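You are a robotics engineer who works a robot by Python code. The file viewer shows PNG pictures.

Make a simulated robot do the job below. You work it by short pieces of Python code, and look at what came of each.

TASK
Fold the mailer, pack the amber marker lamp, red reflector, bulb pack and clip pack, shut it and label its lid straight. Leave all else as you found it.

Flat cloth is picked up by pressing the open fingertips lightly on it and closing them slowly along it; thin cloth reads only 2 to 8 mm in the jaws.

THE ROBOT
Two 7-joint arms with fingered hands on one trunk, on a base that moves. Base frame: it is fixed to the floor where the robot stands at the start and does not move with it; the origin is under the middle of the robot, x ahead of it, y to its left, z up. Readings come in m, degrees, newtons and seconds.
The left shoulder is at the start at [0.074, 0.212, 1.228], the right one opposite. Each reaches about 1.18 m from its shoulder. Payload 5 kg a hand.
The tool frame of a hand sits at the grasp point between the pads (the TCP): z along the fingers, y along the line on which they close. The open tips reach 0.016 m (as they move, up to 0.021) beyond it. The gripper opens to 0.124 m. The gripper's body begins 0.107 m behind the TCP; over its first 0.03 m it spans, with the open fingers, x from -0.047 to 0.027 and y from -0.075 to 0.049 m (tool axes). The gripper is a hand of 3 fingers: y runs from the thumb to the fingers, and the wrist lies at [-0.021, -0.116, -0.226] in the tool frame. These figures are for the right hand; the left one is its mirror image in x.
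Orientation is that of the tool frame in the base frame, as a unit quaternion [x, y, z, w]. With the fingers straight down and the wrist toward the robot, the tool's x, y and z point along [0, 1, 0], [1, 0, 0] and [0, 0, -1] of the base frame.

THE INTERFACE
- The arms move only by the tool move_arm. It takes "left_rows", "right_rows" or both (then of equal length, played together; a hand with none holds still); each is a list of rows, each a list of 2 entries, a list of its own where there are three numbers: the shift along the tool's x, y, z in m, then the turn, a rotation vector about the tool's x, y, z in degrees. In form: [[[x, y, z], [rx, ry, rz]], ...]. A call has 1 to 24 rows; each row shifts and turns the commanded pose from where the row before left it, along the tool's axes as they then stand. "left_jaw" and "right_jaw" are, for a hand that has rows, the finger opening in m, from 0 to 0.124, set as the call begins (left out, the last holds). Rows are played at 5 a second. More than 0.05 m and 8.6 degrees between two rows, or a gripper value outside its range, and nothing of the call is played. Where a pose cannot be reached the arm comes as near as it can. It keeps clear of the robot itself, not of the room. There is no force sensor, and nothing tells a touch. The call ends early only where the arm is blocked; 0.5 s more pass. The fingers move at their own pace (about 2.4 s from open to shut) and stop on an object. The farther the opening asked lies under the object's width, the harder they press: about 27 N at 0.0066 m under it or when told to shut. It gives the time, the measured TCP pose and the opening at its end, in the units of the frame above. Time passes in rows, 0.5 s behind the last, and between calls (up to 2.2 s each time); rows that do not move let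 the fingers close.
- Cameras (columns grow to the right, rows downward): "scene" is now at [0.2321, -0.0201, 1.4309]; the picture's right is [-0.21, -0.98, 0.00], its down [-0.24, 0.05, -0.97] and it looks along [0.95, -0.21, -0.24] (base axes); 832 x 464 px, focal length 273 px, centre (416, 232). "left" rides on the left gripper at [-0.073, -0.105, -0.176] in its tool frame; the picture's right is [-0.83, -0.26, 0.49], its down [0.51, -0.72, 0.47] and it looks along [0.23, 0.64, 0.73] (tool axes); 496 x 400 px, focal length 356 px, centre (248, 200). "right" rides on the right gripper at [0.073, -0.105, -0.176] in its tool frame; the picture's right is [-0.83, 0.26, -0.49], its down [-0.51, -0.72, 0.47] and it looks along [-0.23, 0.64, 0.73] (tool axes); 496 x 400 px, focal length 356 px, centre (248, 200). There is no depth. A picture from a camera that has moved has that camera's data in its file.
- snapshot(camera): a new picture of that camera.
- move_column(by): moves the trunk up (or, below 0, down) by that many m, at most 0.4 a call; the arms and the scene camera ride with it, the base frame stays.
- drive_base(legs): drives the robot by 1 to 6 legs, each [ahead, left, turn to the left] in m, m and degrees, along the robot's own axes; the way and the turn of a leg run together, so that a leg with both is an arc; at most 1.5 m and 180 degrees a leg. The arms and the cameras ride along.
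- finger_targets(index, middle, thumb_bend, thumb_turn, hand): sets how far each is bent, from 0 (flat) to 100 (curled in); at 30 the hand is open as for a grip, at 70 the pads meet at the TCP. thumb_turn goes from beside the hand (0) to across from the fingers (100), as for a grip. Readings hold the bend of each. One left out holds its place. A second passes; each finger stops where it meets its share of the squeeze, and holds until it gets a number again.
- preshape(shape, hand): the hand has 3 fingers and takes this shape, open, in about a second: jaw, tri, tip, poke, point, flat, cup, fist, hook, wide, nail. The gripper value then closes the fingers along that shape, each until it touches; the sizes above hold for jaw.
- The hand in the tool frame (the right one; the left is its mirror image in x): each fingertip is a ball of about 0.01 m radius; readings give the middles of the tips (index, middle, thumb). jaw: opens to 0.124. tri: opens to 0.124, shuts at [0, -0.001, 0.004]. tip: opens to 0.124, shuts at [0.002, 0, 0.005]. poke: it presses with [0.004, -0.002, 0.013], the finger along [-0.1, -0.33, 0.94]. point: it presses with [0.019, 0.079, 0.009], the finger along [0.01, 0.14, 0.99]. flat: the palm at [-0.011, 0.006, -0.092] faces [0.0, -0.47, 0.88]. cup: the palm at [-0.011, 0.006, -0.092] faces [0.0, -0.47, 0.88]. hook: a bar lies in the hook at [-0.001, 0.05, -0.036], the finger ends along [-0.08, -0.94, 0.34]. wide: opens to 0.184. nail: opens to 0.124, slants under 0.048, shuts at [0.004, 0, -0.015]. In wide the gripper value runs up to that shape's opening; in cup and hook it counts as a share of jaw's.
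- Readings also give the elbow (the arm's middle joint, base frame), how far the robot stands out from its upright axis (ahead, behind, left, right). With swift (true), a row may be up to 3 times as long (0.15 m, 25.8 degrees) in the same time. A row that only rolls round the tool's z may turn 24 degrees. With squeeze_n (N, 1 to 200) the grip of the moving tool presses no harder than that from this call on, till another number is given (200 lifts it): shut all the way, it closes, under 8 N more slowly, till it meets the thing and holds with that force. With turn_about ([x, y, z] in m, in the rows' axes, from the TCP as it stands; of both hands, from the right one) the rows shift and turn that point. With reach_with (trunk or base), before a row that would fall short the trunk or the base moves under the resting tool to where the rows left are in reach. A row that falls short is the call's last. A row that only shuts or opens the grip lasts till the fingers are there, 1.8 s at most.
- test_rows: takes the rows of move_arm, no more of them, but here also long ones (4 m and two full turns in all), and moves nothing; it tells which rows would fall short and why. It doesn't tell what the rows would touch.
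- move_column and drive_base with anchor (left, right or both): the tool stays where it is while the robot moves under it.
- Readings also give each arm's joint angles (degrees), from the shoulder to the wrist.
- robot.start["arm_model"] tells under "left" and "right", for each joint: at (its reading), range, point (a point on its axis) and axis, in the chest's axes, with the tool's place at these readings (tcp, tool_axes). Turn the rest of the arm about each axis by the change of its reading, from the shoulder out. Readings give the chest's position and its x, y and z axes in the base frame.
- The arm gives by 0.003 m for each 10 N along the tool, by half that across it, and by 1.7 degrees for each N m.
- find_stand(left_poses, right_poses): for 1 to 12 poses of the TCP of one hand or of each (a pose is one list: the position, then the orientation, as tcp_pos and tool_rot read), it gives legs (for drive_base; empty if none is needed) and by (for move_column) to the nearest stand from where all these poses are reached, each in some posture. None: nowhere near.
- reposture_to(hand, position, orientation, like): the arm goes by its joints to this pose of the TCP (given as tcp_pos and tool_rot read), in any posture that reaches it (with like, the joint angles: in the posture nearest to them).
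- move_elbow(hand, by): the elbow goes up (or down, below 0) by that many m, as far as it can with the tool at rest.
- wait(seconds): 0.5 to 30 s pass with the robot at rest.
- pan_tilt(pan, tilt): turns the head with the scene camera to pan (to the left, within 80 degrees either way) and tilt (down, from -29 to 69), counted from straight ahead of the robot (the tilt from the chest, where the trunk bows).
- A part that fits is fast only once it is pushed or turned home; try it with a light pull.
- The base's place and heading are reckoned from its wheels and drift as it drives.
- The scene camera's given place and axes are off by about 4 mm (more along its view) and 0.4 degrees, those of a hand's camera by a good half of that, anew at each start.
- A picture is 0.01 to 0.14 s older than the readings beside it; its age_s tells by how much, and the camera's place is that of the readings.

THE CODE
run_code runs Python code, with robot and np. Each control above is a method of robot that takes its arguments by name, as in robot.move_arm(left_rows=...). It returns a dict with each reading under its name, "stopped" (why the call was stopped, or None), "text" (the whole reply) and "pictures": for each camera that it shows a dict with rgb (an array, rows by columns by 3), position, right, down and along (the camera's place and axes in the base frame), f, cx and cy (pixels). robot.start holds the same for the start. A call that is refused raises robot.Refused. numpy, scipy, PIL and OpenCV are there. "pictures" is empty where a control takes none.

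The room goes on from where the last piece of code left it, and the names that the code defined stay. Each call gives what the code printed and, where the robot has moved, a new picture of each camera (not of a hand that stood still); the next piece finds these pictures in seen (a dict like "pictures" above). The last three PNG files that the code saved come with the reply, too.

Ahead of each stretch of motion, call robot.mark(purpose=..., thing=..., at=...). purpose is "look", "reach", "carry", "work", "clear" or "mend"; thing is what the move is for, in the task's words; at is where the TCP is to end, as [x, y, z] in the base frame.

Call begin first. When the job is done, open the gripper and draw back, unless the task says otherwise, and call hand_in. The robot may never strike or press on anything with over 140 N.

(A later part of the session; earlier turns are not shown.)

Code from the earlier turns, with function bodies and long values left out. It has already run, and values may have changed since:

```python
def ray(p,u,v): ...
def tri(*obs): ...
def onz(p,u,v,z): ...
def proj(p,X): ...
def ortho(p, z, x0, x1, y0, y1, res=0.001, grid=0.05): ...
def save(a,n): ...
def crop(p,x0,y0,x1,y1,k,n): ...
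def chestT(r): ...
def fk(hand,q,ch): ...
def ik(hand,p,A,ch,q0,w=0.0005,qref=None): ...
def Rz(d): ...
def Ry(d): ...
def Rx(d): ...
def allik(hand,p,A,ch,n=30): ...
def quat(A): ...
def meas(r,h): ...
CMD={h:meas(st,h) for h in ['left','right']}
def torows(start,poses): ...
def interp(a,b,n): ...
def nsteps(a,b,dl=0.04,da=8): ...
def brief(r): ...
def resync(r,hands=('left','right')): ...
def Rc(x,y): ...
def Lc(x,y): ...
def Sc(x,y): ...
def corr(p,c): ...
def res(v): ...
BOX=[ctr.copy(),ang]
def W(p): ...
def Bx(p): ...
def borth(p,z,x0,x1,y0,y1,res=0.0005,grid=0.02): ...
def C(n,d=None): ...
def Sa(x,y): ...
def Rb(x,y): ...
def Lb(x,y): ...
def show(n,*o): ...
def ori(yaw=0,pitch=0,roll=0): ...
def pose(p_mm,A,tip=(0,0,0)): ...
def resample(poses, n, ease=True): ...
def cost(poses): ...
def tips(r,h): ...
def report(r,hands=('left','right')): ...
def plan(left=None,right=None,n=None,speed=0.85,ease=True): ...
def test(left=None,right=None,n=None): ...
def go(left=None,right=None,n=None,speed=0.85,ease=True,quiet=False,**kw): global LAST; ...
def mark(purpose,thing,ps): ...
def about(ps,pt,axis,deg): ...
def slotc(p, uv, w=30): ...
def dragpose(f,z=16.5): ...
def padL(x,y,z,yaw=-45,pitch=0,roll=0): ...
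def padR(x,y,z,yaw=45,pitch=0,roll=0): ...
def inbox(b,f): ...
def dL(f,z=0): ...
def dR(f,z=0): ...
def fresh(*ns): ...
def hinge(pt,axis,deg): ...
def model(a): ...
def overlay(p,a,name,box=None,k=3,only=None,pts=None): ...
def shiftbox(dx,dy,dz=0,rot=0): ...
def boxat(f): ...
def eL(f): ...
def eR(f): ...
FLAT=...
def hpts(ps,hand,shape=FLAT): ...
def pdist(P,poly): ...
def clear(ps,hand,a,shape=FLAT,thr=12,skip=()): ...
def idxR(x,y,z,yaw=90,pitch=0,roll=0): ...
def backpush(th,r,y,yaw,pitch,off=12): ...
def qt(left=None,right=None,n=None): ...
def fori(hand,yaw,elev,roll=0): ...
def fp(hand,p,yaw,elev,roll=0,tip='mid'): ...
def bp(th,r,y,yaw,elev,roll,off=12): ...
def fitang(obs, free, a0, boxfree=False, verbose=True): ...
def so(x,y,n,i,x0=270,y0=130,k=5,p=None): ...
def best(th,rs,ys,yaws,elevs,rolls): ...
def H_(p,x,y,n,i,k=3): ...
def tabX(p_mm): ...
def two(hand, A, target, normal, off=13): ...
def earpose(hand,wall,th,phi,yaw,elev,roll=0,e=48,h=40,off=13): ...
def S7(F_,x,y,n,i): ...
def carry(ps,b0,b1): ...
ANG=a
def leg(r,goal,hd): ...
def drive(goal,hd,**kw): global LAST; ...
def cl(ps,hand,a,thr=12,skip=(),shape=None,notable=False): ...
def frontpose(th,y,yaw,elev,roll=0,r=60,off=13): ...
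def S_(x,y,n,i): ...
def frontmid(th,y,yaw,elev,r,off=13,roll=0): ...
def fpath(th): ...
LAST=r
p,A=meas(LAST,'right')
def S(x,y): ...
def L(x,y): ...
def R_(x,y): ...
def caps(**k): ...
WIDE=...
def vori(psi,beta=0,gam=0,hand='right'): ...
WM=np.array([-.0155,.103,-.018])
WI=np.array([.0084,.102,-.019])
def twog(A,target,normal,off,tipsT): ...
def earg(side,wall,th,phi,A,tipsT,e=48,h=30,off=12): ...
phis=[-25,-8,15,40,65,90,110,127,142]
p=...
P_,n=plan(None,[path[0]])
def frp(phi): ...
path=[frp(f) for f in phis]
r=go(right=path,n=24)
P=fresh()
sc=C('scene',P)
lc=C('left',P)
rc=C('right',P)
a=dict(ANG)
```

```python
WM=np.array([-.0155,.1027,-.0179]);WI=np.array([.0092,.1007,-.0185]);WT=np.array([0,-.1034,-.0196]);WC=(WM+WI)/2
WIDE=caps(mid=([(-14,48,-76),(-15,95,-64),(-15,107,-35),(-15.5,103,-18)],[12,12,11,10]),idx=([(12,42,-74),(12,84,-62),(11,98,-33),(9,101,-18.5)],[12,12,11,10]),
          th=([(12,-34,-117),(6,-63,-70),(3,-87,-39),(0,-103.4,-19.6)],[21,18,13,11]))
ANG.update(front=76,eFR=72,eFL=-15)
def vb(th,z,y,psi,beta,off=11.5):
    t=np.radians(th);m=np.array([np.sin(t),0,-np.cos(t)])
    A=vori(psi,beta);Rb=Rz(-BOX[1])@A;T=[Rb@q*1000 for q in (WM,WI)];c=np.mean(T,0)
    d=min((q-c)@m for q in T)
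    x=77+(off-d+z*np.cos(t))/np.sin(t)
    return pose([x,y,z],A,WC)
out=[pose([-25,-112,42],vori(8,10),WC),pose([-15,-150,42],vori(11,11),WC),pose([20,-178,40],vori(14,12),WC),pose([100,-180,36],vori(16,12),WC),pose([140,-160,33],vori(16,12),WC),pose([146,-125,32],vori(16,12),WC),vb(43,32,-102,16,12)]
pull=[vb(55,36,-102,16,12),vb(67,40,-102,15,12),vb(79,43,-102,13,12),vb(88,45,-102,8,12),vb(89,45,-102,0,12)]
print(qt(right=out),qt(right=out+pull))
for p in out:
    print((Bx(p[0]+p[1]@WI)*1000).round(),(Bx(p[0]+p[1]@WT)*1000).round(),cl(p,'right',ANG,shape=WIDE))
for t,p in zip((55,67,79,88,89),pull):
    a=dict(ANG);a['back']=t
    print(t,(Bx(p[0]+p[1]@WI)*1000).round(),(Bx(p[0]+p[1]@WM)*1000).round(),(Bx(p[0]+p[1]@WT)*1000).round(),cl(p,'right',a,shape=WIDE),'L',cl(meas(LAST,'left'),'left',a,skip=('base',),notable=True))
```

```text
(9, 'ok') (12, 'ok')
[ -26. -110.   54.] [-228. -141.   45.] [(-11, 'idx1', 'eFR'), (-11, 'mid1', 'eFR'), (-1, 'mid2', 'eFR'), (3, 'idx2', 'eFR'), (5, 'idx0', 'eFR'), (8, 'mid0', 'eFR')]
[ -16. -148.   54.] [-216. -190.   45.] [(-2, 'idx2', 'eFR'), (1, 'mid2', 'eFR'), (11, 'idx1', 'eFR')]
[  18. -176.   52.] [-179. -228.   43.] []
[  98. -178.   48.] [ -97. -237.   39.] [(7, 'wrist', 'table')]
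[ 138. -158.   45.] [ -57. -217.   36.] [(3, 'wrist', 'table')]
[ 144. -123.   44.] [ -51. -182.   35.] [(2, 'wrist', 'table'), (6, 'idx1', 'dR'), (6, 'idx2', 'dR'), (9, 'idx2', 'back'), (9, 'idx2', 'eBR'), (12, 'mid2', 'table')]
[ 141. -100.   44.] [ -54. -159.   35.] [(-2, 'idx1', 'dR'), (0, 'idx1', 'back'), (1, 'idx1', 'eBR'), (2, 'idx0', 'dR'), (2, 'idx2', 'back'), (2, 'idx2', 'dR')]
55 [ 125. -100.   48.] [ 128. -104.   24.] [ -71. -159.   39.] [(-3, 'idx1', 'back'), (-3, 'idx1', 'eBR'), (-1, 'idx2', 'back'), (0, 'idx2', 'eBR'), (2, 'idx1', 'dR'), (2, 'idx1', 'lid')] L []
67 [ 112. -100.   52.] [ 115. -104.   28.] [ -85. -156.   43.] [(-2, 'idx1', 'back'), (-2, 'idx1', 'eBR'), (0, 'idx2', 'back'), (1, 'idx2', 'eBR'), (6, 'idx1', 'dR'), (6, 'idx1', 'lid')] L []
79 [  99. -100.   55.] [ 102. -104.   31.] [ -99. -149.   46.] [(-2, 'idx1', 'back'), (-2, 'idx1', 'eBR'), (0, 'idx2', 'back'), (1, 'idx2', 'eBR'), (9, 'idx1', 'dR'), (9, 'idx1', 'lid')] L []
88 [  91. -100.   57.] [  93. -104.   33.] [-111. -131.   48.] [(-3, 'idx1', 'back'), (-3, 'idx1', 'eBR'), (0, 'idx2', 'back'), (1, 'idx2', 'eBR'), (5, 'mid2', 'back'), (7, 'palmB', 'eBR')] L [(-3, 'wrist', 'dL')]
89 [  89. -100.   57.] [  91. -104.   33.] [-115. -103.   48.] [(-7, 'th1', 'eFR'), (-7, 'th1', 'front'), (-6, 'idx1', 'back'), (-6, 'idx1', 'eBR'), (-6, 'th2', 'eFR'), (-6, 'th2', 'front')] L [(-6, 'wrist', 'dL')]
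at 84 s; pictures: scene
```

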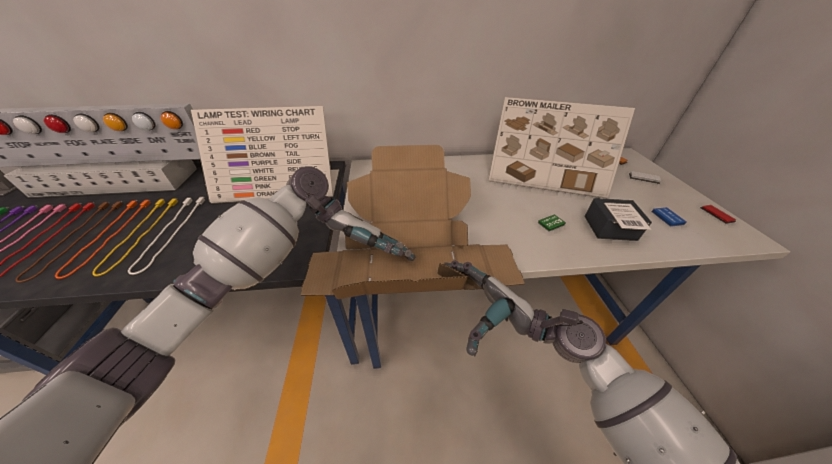

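```python
b=17
out=[pose([-27,-112,42],vori(8,11),WC),pose([-15,-152,42],vori(11,13),WC),pose([20,-178,40],vori(14,15),WC),pose([100,-180,36],vori(16,b),WC),pose([140,-160,32],vori(16,b),WC),pose([147,-130,31],vori(16,b),WC),vb(43,31,-107,16,b)]
pull=[vb(55,35,-106,16,b),vb(67,39,-106,15,b),vb(77,42,-106,13,b),vb(82,44,-106,9,15),vb(83,45,-106,3,13)]
print(qt(right=out+pull))
for p in out[3:]:
    print((Bx(p[0]+p[1]@WI)*1000).round(),(Bx(p[0]+p[1]@WT)*1000).round(),cl(p,'right',ANG,shape=WIDE))
for t,p in zip((55,67,77,82,83),pull):
    a=dict(ANG);a['back']=t
    print(t,(Bx(p[0]+p[1]@WI)*1000).round(),(Bx(p[0]+p[1]@WM)*1000).round(),(Bx(p[0]+p[1]@WT)*1000).round(),cl(p,'right',a,shape=WIDE))
mark('reach','mailer back wall',out[-1])
r=go(right=out,n=13)
P=fresh();sc=C('scene',P);lc=C('left',P);rc=C('right',P)
overlay(sc,ANG,'s.png',(270,100,600,330),4)
overlay(lc,ANG,'l.png',None,2)
overlay(rc,ANG,'r.png',None,2)
```

```text
(11, 'ok')
[  98. -177.   48.] [ -97. -237.   39.] []
[ 138. -157.   44.] [ -57. -217.   35.] []
[ 145. -127.   43.] [ -50. -187.   34.] [(7, 'idx1', 'dR'), (7, 'idx2', 'dR'), (11, 'idx2', 'back'), (11, 'idx2', 'eBR'), (11, 'mid2', 'table')]
[ 140. -104.   43.] [ -55. -164.   34.] [(-2, 'idx1', 'dR'), (0, 'idx1', 'back'), (1, 'idx1', 'eBR'), (1, 'idx2', 'back'), (1, 'idx2', 'dR'), (2, 'idx0', 'dR')]
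55 [ 124. -103.   47.] [ 128. -109.   23.] [ -71. -163.   38.] [(-3, 'idx1', 'back'), (-3, 'idx1', 'eBR'), (-2, 'idx2', 'back'), (-2, 'idx2', 'eBR'), (2, 'idx1', 'dR'), (3, 'idx1', 'lid')]
67 [ 111. -103.   51.] [ 115. -109.   27.] [ -85. -159.   42.] [(-2, 'idx1', 'back'), (-2, 'idx1', 'eBR'), (-1, 'idx2', 'back'), (-1, 'idx2', 'eBR'), (6, 'idx1', 'dR'), (7, 'idx1', 'lid')]
77 [ 101. -103.   54.] [ 105. -109.   30.] [ -97. -153.   45.] [(-2, 'idx1', 'back'), (-2, 'idx1', 'eBR'), (0, 'idx2', 'back'), (0, 'idx2', 'eBR'), (8, 'idx1', 'dR'), (9, 'idx1', 'lid')]
82 [  96. -103.   56.] [  99. -109.   32.] [-105. -139.   47.] [(-2, 'idx1', 'back'), (-2, 'idx1', 'eBR'), (-1, 'idx2', 'back'), (-1, 'idx2', 'eBR'), (8, 'idx1', 'dR'), (8, 'mid2', 'back')]
83 [  96. -104.   57.] [  98. -108.   33.] [-108. -117.   48.] [(-4, 'idx1', 'back'), (-4, 'idx1', 'eBR'), (-2, 'idx2', 'back'), (-2, 'idx2', 'eBR'), (-1, 'th2', 'eFR'), (-1, 'th2', 'front')]
rows 13
t 86.9 stopped None
right tcp [  36.9 -116.7   30.2] err [-2.1  0.8  1.5] [-0.1 -0.  -0.1] w 0.183 wide [14.0, 16.0, 0.0, 100.0]
   tips [[137.8, -103.5, 44.7], [140.5, -110.8, 21.1], [-57.5, -163.0, 35.7]] tool [[0.0092, 0.1007, -0.0185], [-0.0156, 0.1013, -0.019], [0.0, -0.1034, -0.0196]]
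   q [53.3, 31.1, -21.8, 83.2, 106.2, -59.3, 6.8] elb [0.4403, -0.1121, 0.8662]
at 87 s; pictures: scene, right, s.png, l.png, r.png
```

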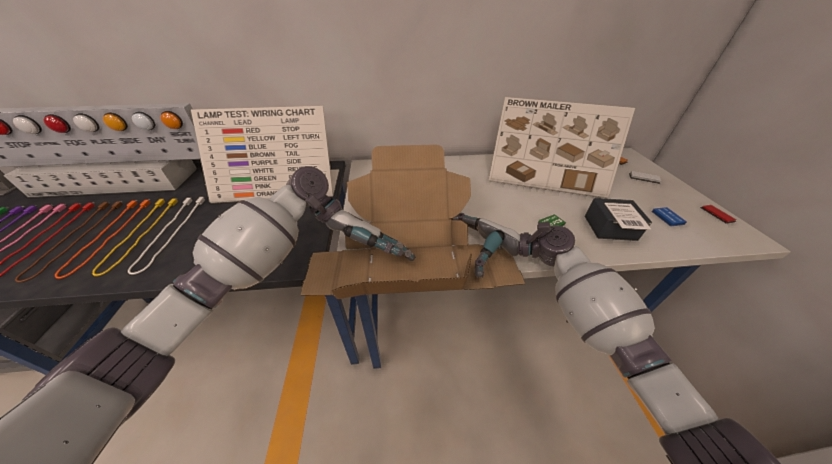

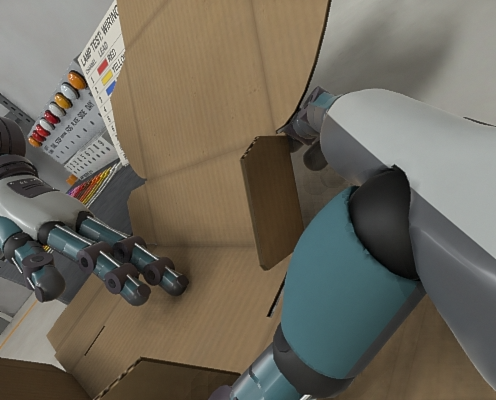

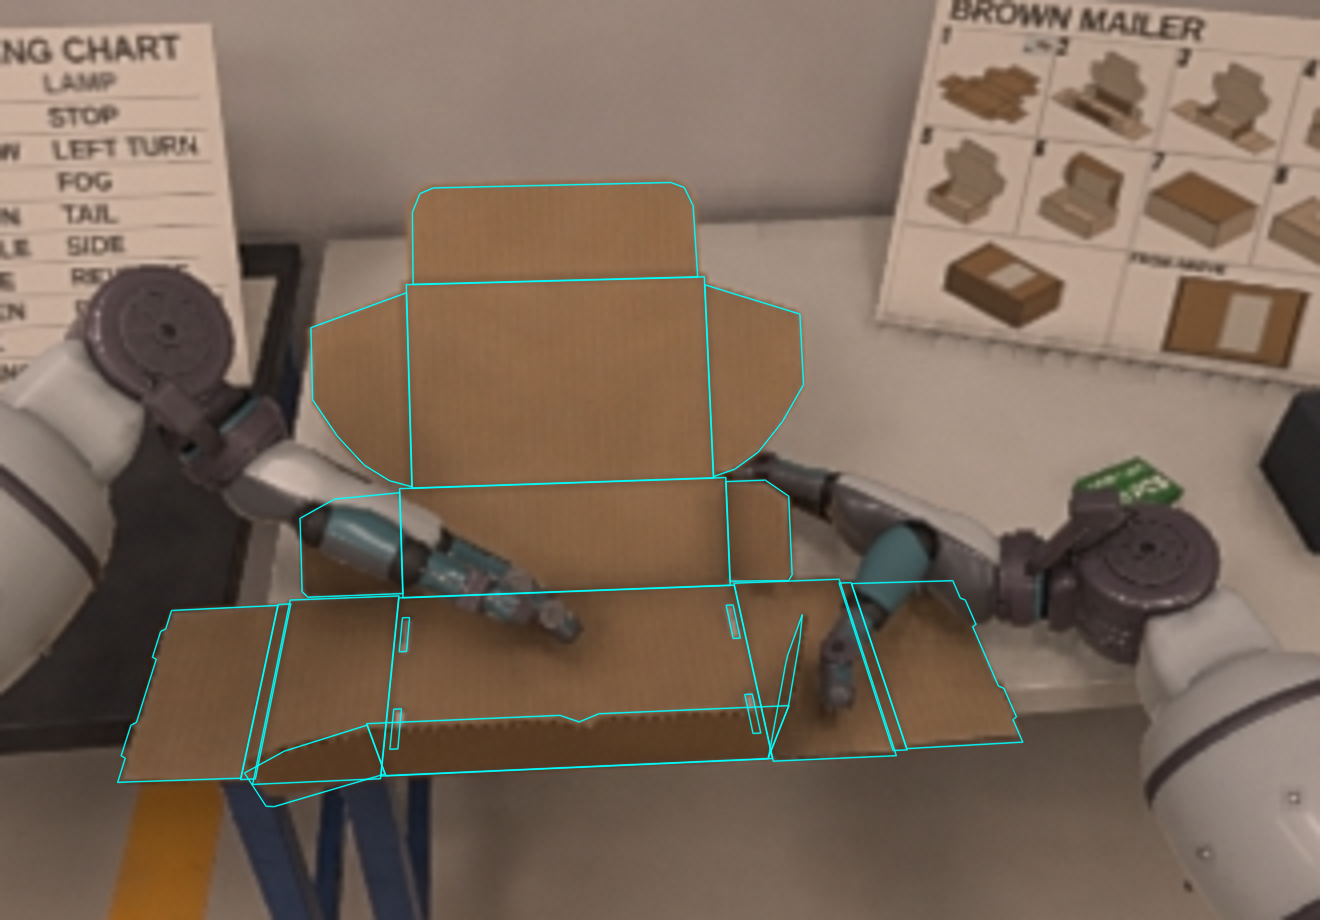

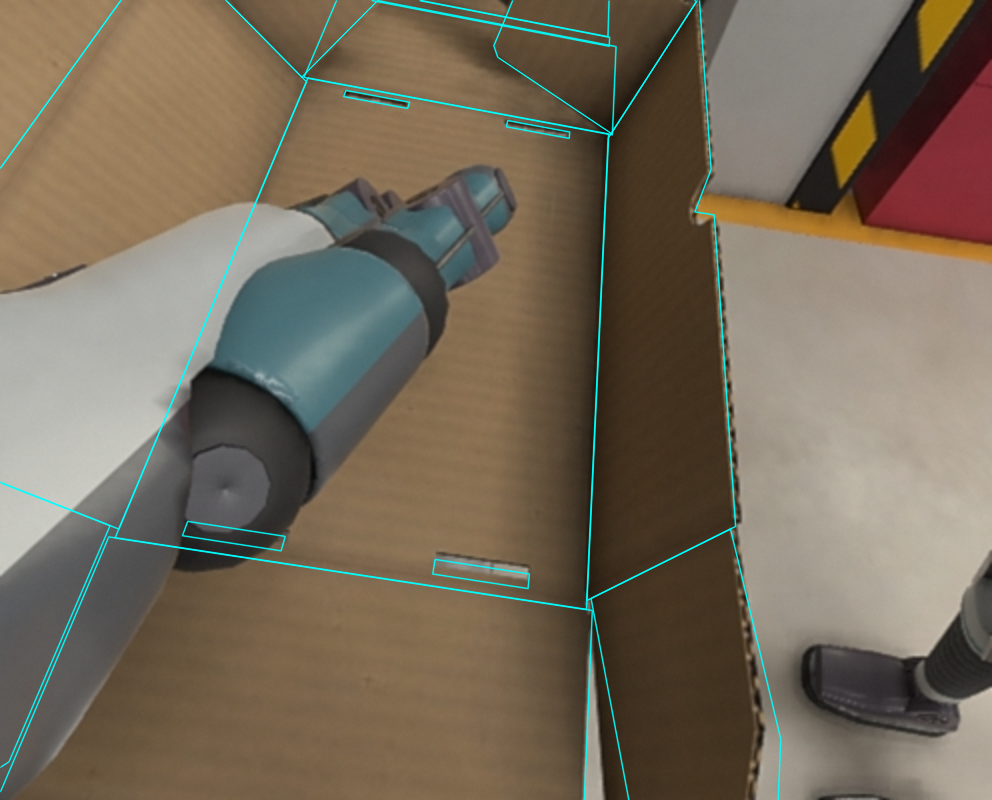

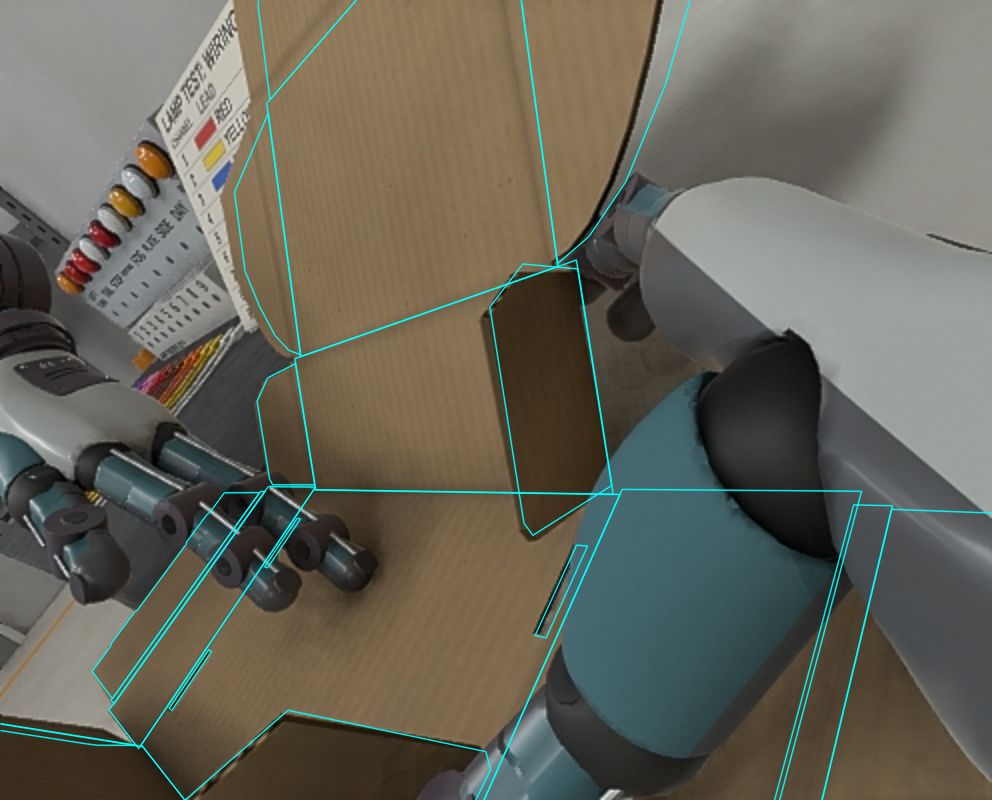

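```python
ANG['eFL']=-7
mark('work','mailer back wall',pull[-1])
r=go(right=pull,n=8,squeeze_n=14)
report(r,['left'])
P=fresh();sc=C('scene',P);lc=C('left',P);rc=C('right',P)
a=dict(ANG);a['back']=83;a['front']=78
overlay(sc,a,'s.png',(270,80,600,330),4)
overlay(lc,a,'l.png',None,2)
overlay(rc,a,'r.png',None,2)
```

```text
rows 8
t 89.0 stopped None
right tcp [ -6.9 -95.4  46.1] err [-1.1 -2.5  2.1] [ 0.6  0.2 -0.4] w 0.1841 wide [15.0, 16.0, 0.0, 100.0]
   tips [[94.6, -104.9, 59.7], [95.7, -110.9, 35.6], [-109.5, -121.6, 49.2]] tool [[0.0092, 0.1007, -0.0185], [-0.0156, 0.1013, -0.019], [-0.0009, -0.1041, -0.0199]]
   q [41.8, 34.1, -19.7, 99.9, 99.2, -42.0, 19.9] elb [0.3622, -0.1388, 0.8483]
t 89.0 stopped None
left tcp [-40.8 116.2  25.2] err [ 6.3 -2.4 12.5] [-6.7  1.8  2.9] w 0.1189 flat [0.0, 1.0, 32.0, 0.0]
   tips [[6.3, 3.1, 35.4], [28.7, 4.1, 8.5], [-21.4, 34.1, 85.9]] tool [[-0.0164, 0.1177, -0.0314], [0.0153, 0.1301, -0.023], [-0.0524, 0.0694, -0.0568]]
   q [72.0, 33.4, -39.9, 87.3, 90.2, -94.5, -12.7] elb [0.4697, 0.7964, 0.9483]
at 89 s; pictures: scene, right, s.png, l.png, r.png
```

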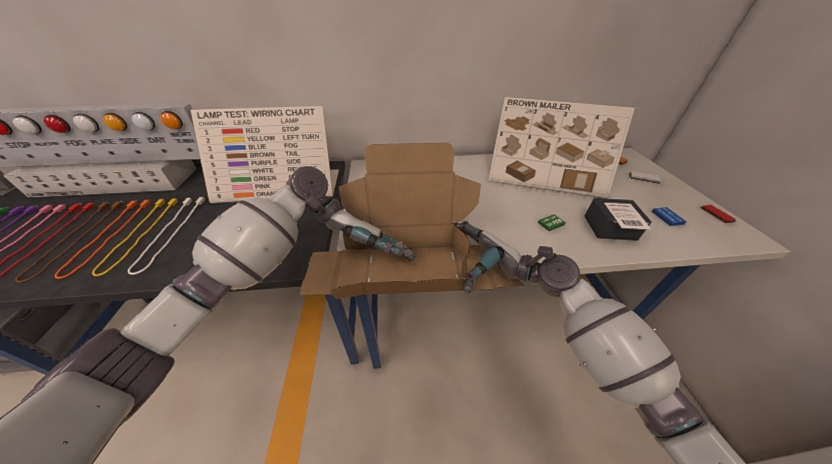

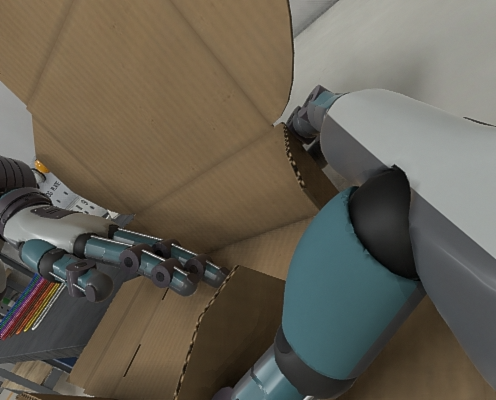

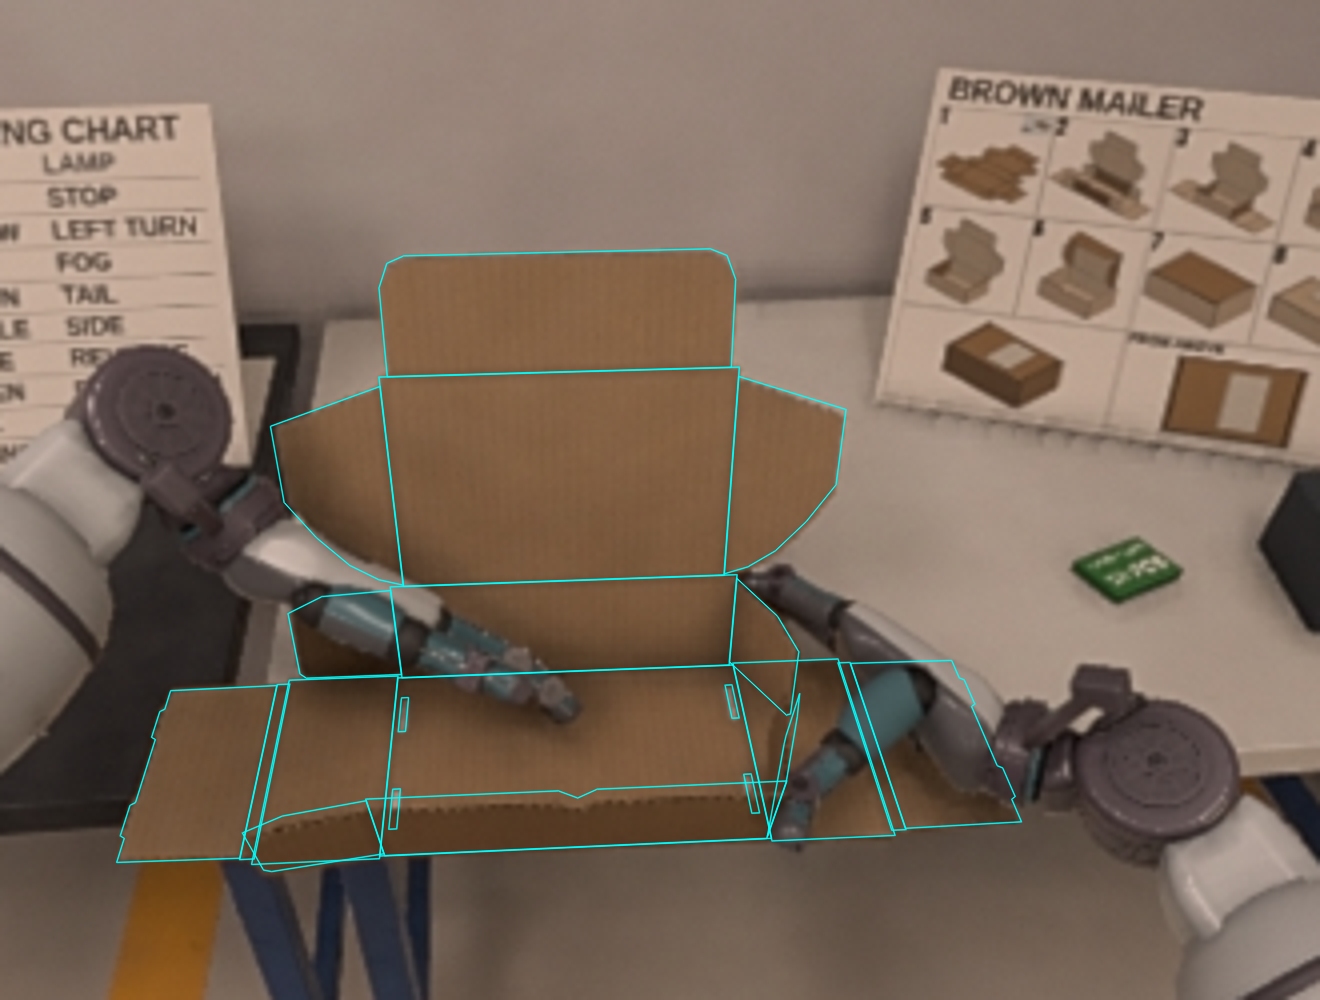

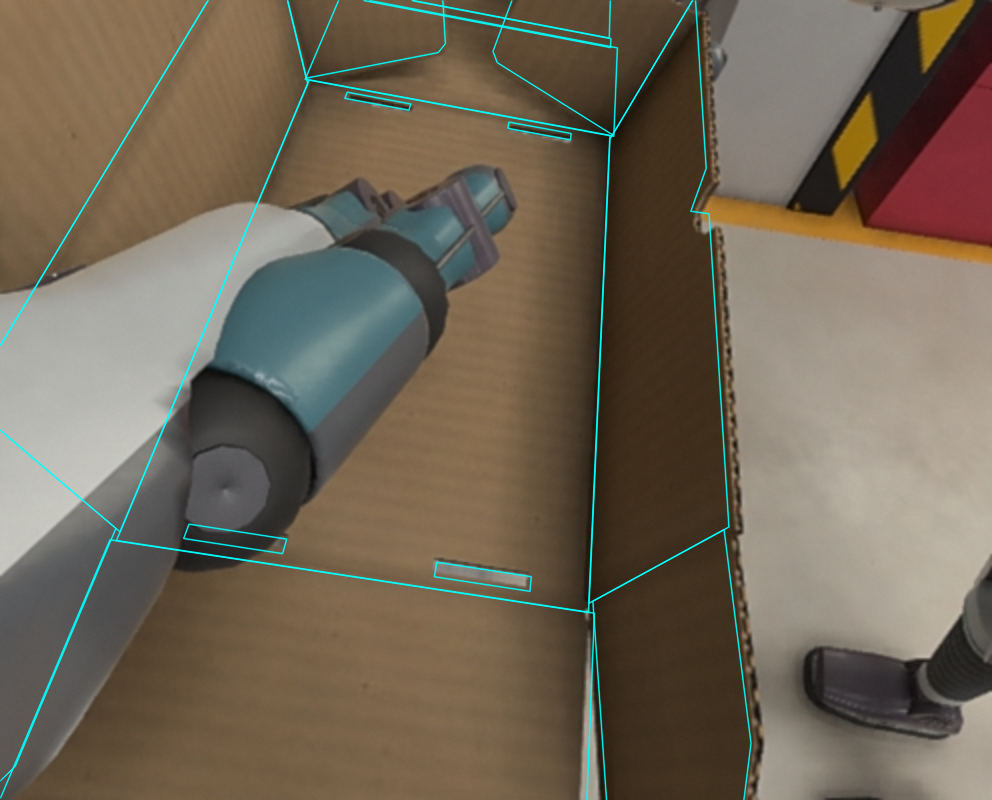

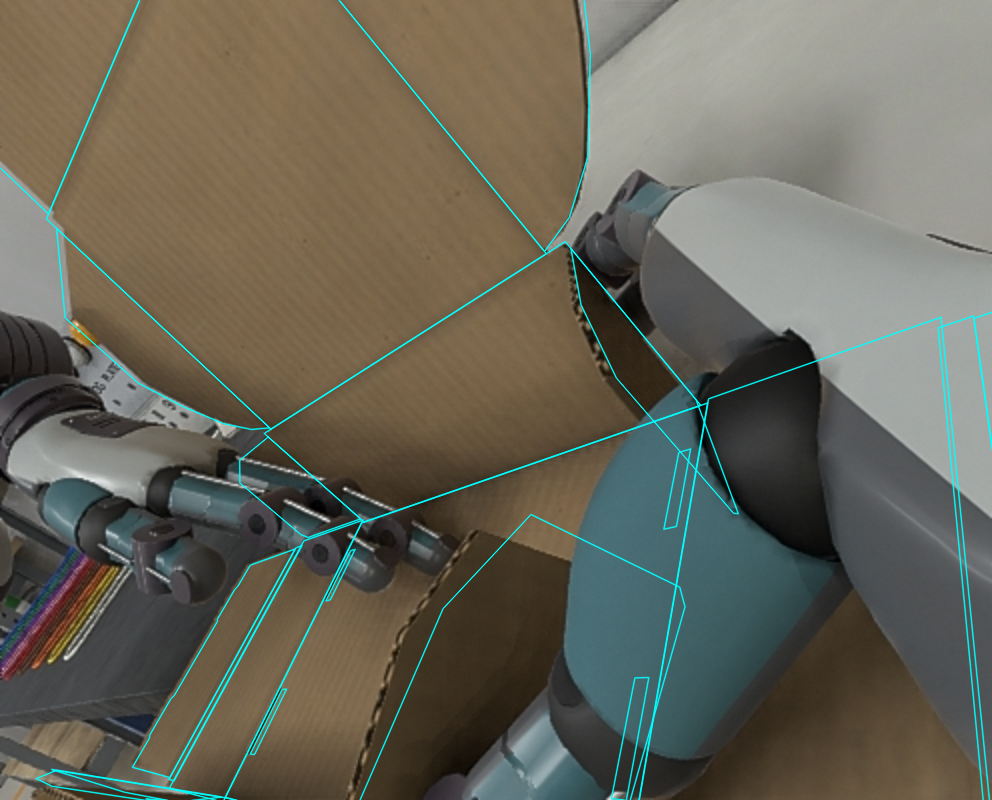

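```python
mark('work','mailer front wall',CMD['right'])
r=robot.finger_targets(hand='right',thumb_bend=20);LAST=r
report(r)
P=fresh();sc=C('scene',P);lc=C('left',P);rc=C('right',P)
a=dict(ANG);a['back']=83;a['front']=88
overlay(sc,a,'s.png',(270,80,600,330),4)
overlay(lc,a,'l.png',None,2)
overlay(rc,a,'r.png',None,2)
```

```text
t 90.0 stopped None
left tcp [-40.6 115.9  25.6] err [ 6.5 -2.7 12.9] [-6.7  1.9  3. ] w 0.1189 flat [0.0, 1.0, 32.0, 0.0]
   tips [[6.4, 2.7, 35.9], [28.6, 3.5, 10.3], [-21.3, 33.8, 86.3]] tool [[-0.0164, 0.1177, -0.0314], [0.0144, 0.1298, -0.024], [-0.0524, 0.0694, -0.0568]]
   q [72.0, 33.4, -39.9, 87.3, 90.2, -94.6, -12.7] elb [0.4708, 0.7951, 0.9479]
right tcp [ -6.1 -95.3  46.2] err [-0.3 -2.4  2.2] [ 0.7  0.2 -0.5] w 0.1836 fingers [16.0, 16.0, 7.0, 100.0]
   tips [[94.2, -104.3, 59.9], [96.5, -110.5, 35.9], [-104.1, -116.3, 45.6]] tool [[0.0093, 0.0995, -0.0181], [-0.0156, 0.1013, -0.019], [-0.0032, -0.0992, -0.0141]]
   q [41.9, 34.1, -19.7, 99.7, 99.4, -42.2, 19.7] elb [0.3637, -0.1395, 0.8454]
at 90 s; pictures: scene, s.png, l.png, r.png
```

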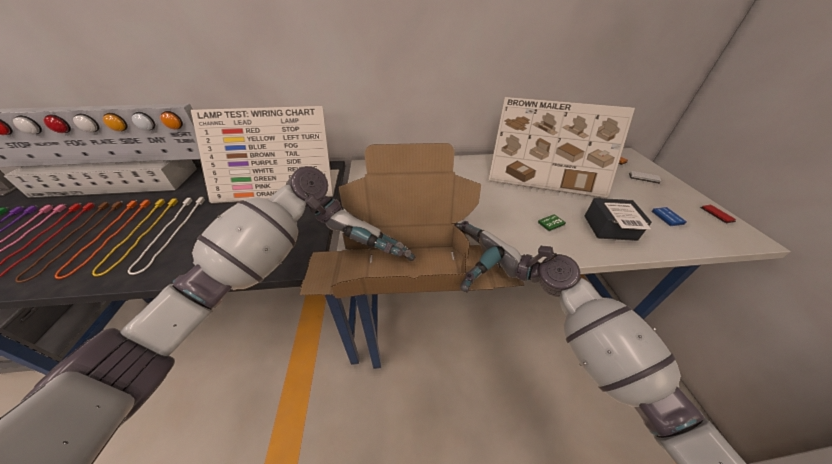

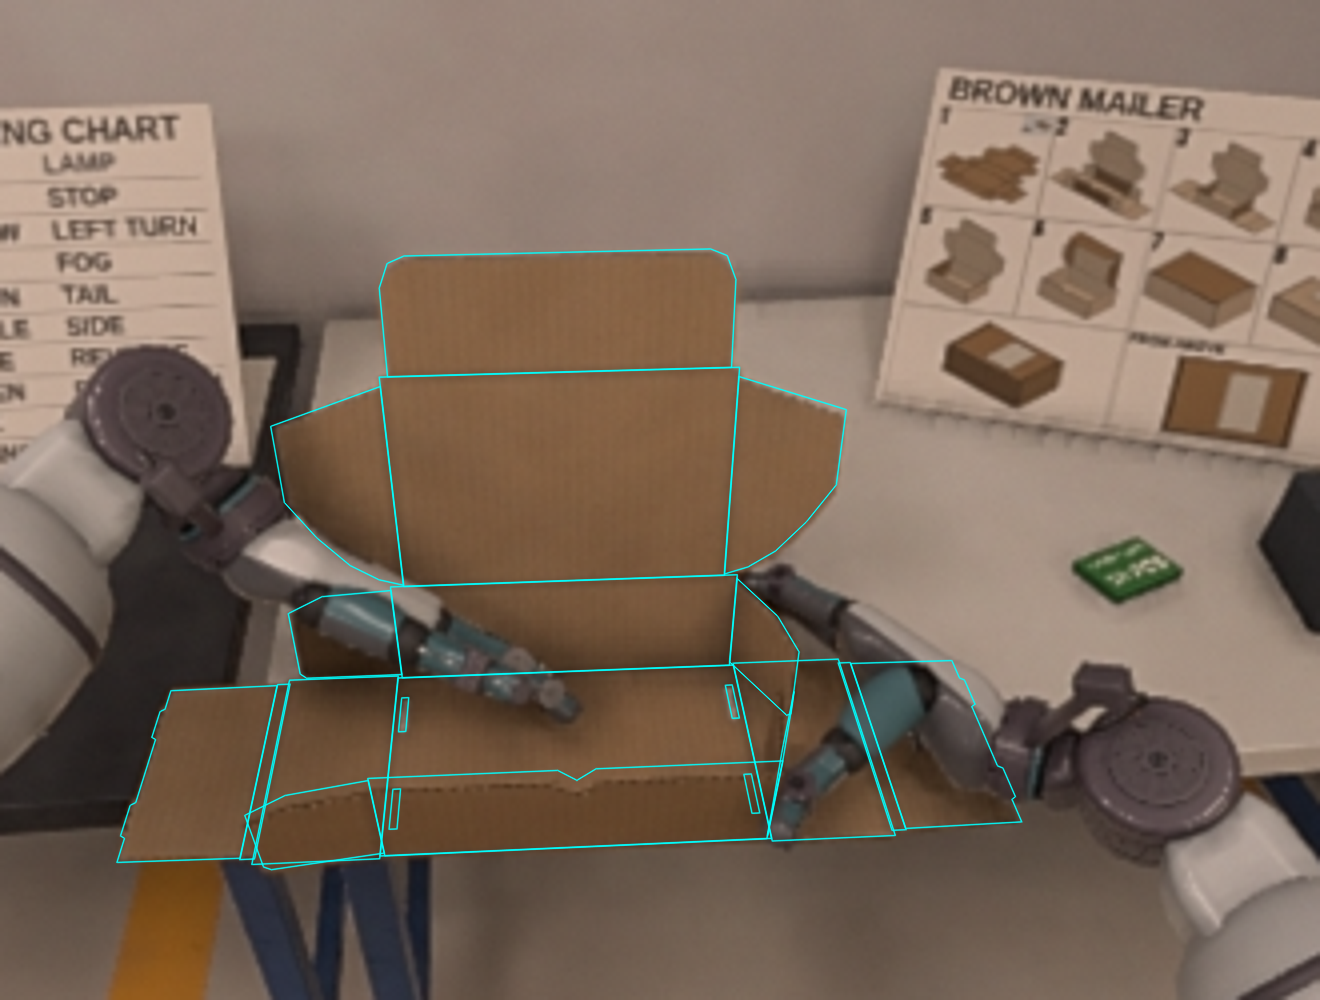

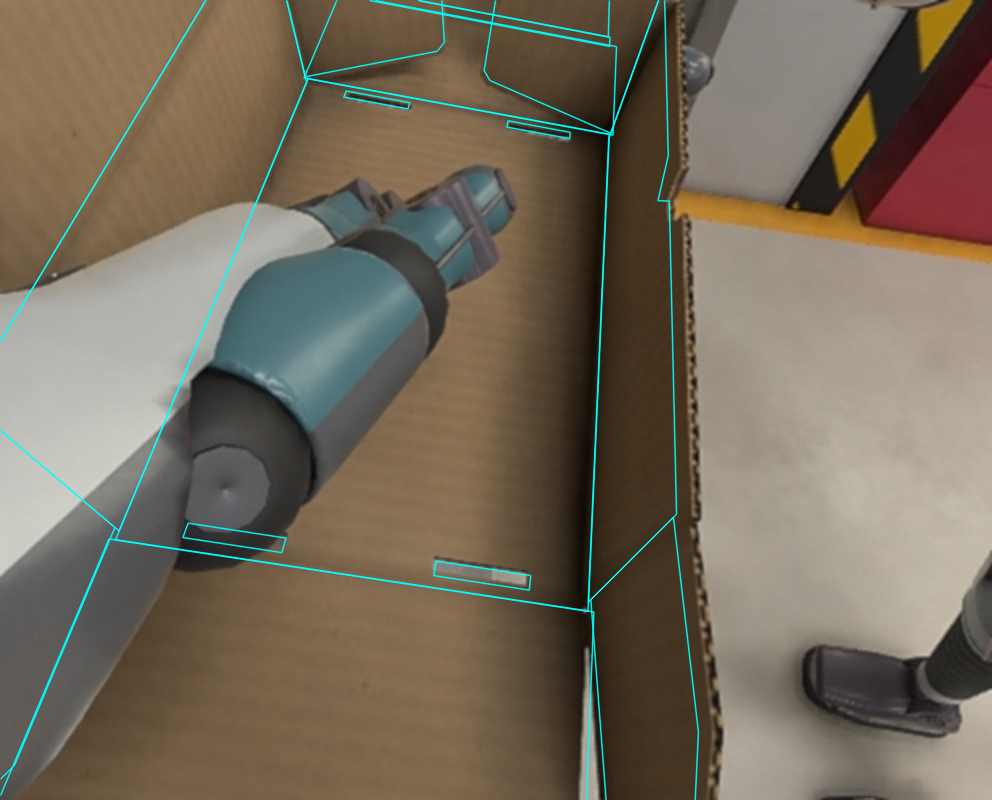

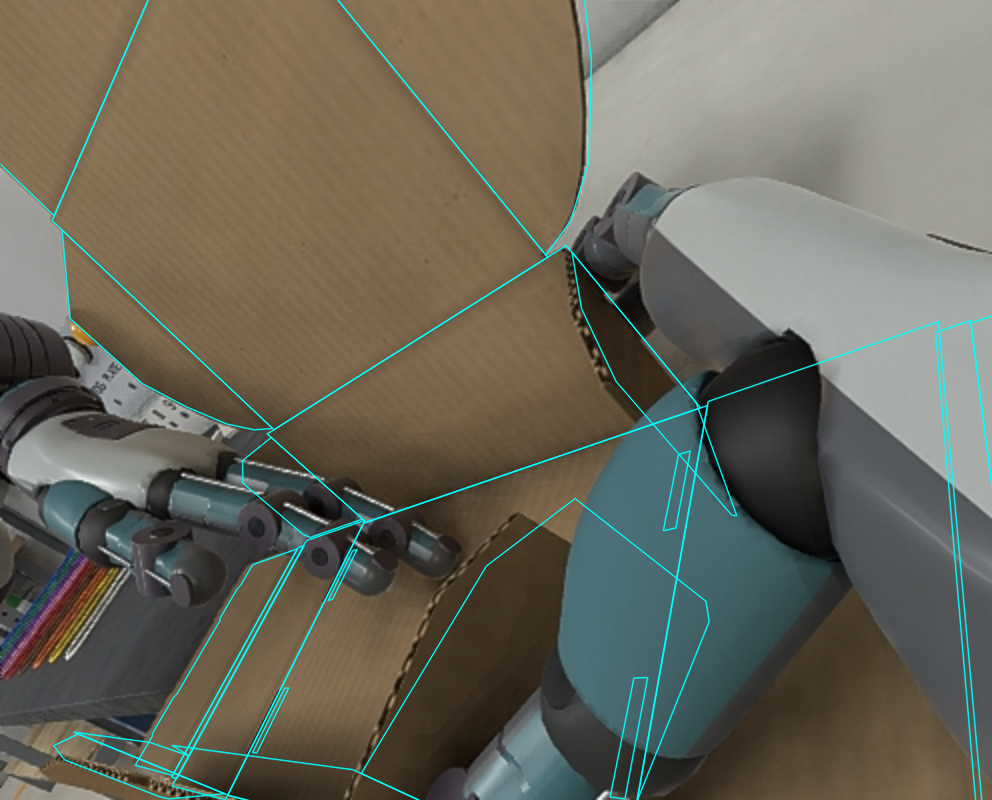

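```python
r=robot.wait(seconds=0.5);LAST=r
report(r)
P=fresh();sc=C('scene',P);lc=C('left',P);rc=C('right',P)
a=dict(ANG);a['back']=83;a['front']=90;a['eFR']=80
overlay(sc,a,'s.png',(270,80,600,330),4)
overlay(lc,a,'l.png',None,2)
overlay(rc,a,'r.png',None,2)
```

```text
t 90.5 stopped None
left tcp [-40.6 116.1  25.5] err [ 6.5 -2.5 12.8] [-6.6  1.9  3. ] w 0.1189 flat [0.0, 0.0, 32.0, 0.0]
   tips [[6.3, 2.9, 35.6], [28.5, 3.7, 10.0], [-21.4, 33.9, 86.0]] tool [[-0.0164, 0.1177, -0.0314], [0.0144, 0.1298, -0.024], [-0.0524, 0.0694, -0.0568]]
   q [72.0, 33.4, -39.9, 87.3, 90.2, -94.6, -12.7] elb [0.4708, 0.7951, 0.9479]
right tcp [ -6.  -95.2  46.2] err [-0.2 -2.3  2.2] [ 0.7  0.2 -0.5] w 0.1836 fingers [16.0, 16.0, 7.0, 100.0]
   tips [[94.2, -104.2, 59.9], [96.5, -110.4, 35.9], [-104.1, -116.2, 45.6]] tool [[0.0093, 0.0995, -0.0181], [-0.0156, 0.1013, -0.019], [-0.0032, -0.0992, -0.0141]]
   q [41.8, 34.1, -19.7, 99.7, 99.4, -42.2, 19.6] elb [0.3637, -0.1395, 0.8454]
at 91 s; pictures: scene, s.png, l.png, r.png
```

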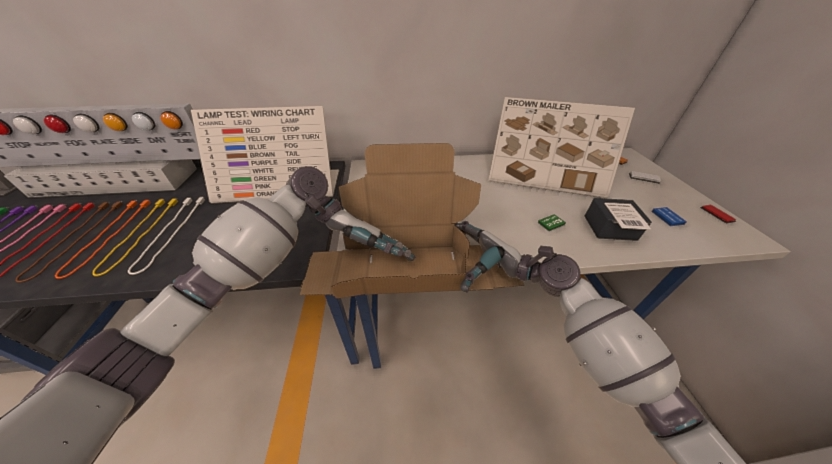

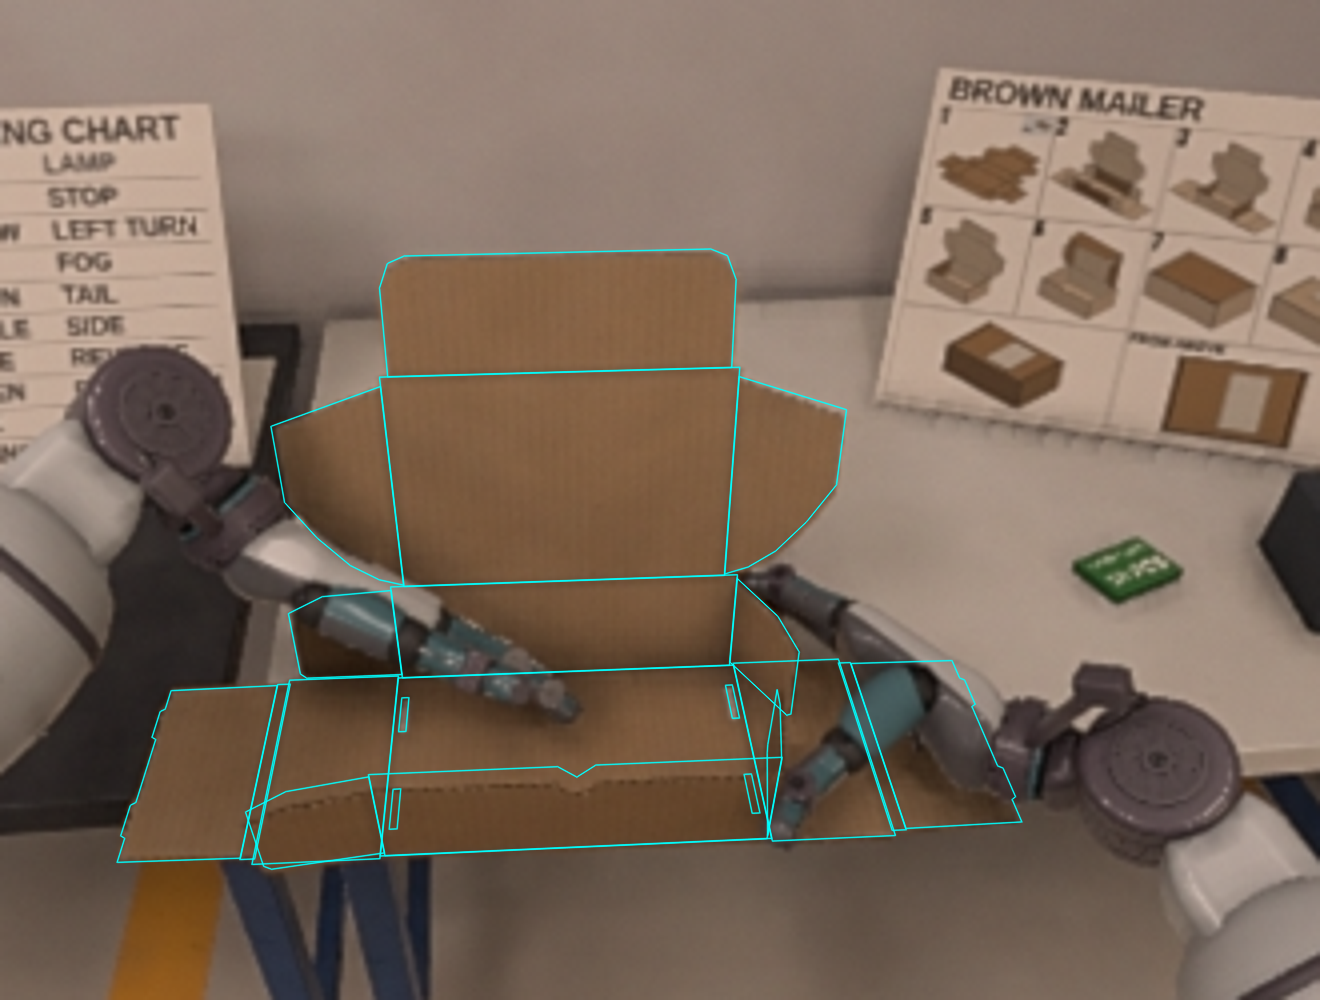

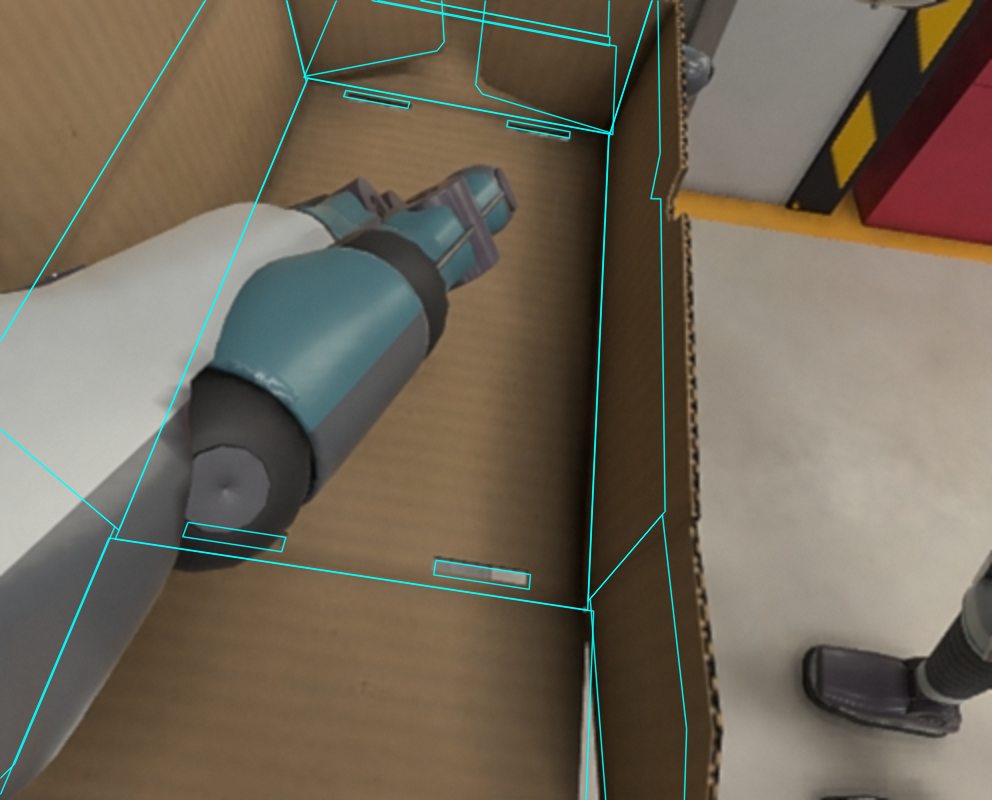

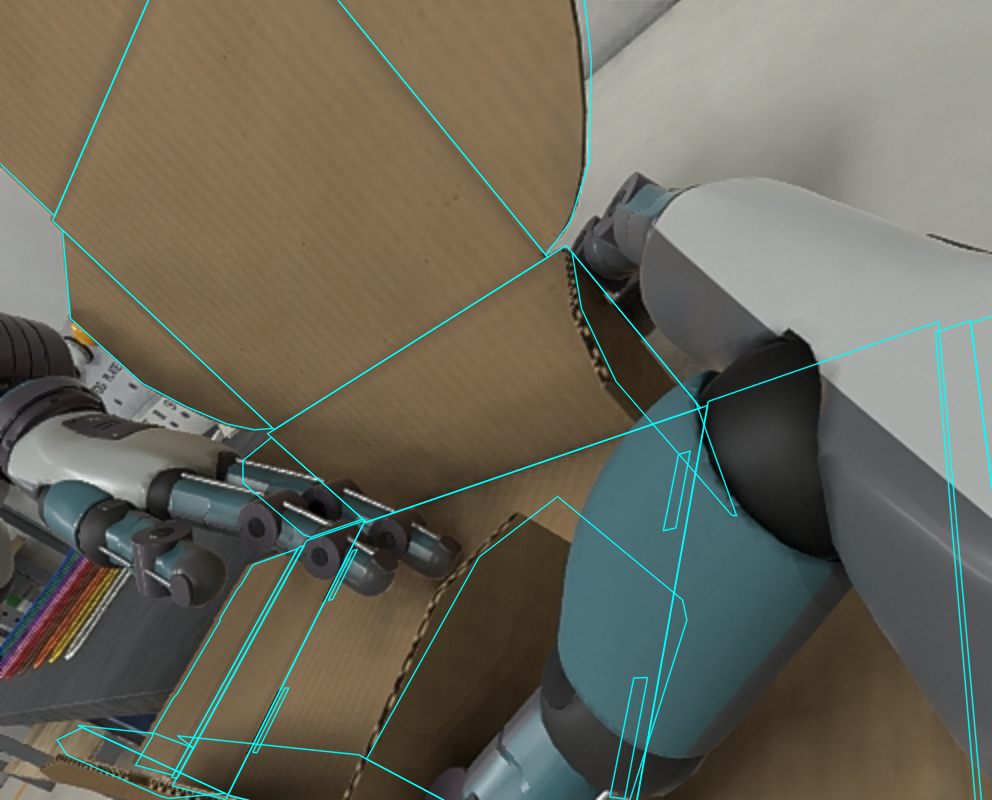

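```python
p=(CMD['right'][0]+Rz(BOX[1])@np.array([-6.5,2,-1])/1000,CMD['right'][1])
mark('work','mailer back wall',p)
r=go(right=[p],n=2,squeeze_n=28)
r=robot.finger_targets(hand='right',thumb_bend=32);LAST=r
report(r)
P=fresh();sc=C('scene',P);lc=C('left',P);rc=C('right',P)
a=dict(ANG);a['back']=90;a['front']=90;a['eFR']=80
overlay(sc,a,'s.png',(270,80,600,330),4)
overlay(lc,a,'l.png',None,2)
overlay(rc,a,'r.png',None,2)
```

```text
rows 2
t 91.3 stopped None
right tcp [-11.6 -94.5  45.5] err [ 0.7 -3.6  2.5] [ 0.7  0.2 -0.5] w 0.1835 fingers [16.0, 16.0, 8.0, 100.0]
   tips [[88.6, -103.5, 59.2], [91.0, -109.7, 35.2], [-109.6, -115.4, 44.9]] tool [[0.0093, 0.0995, -0.0181], [-0.0156, 0.1013, -0.019], [-0.0032, -0.0992, -0.0141]]
   q [41.1, 34.3, -19.6, 100.6, 99.1, -41.7, 19.9] elb [0.3586, -0.1428, 0.8428]
t 92.4 stopped None
left tcp [-41.5 116.7  26.4] err [ 5.6 -1.9 13.7] [-6.6  1.9  3. ] w 0.1189 flat [0.0, 0.0, 32.0, 0.0]
   tips [[5.4, 3.5, 36.5], [28.3, 4.2, 9.8], [-22.2, 34.5, 86.9]] tool [[-0.0164, 0.1177, -0.0314], [0.0154, 0.1304, -0.0235], [-0.0524, 0.0694, -0.0568]]
   q [72.0, 33.4, -39.9, 87.3, 90.2, -94.7, -12.8] elb [0.4708, 0.7951, 0.9479]
right tcp [-11.8 -94.7  45.4] err [ 0.5 -3.8  2.4] [ 0.8  0.1 -0.5] w 0.1733 fingers [18.0, 16.0, 19.0, 100.0]
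   tips [[86.3, -102.6, 57.5], [90.8, -109.9, 35.0], [-100.9, -109.4, 38.6]] tool [[0.0081, 0.0975, -0.0166], [-0.0156, 0.1013, -0.019], [-0.0081, -0.0899, -0.007]]
   q [41.1, 34.3, -19.6, 100.6, 99.1, -41.8, 19.9] elb [0.3595, -0.1421, 0.8439]
at 92 s; pictures: scene, right, s.png, l.png, r.png
```

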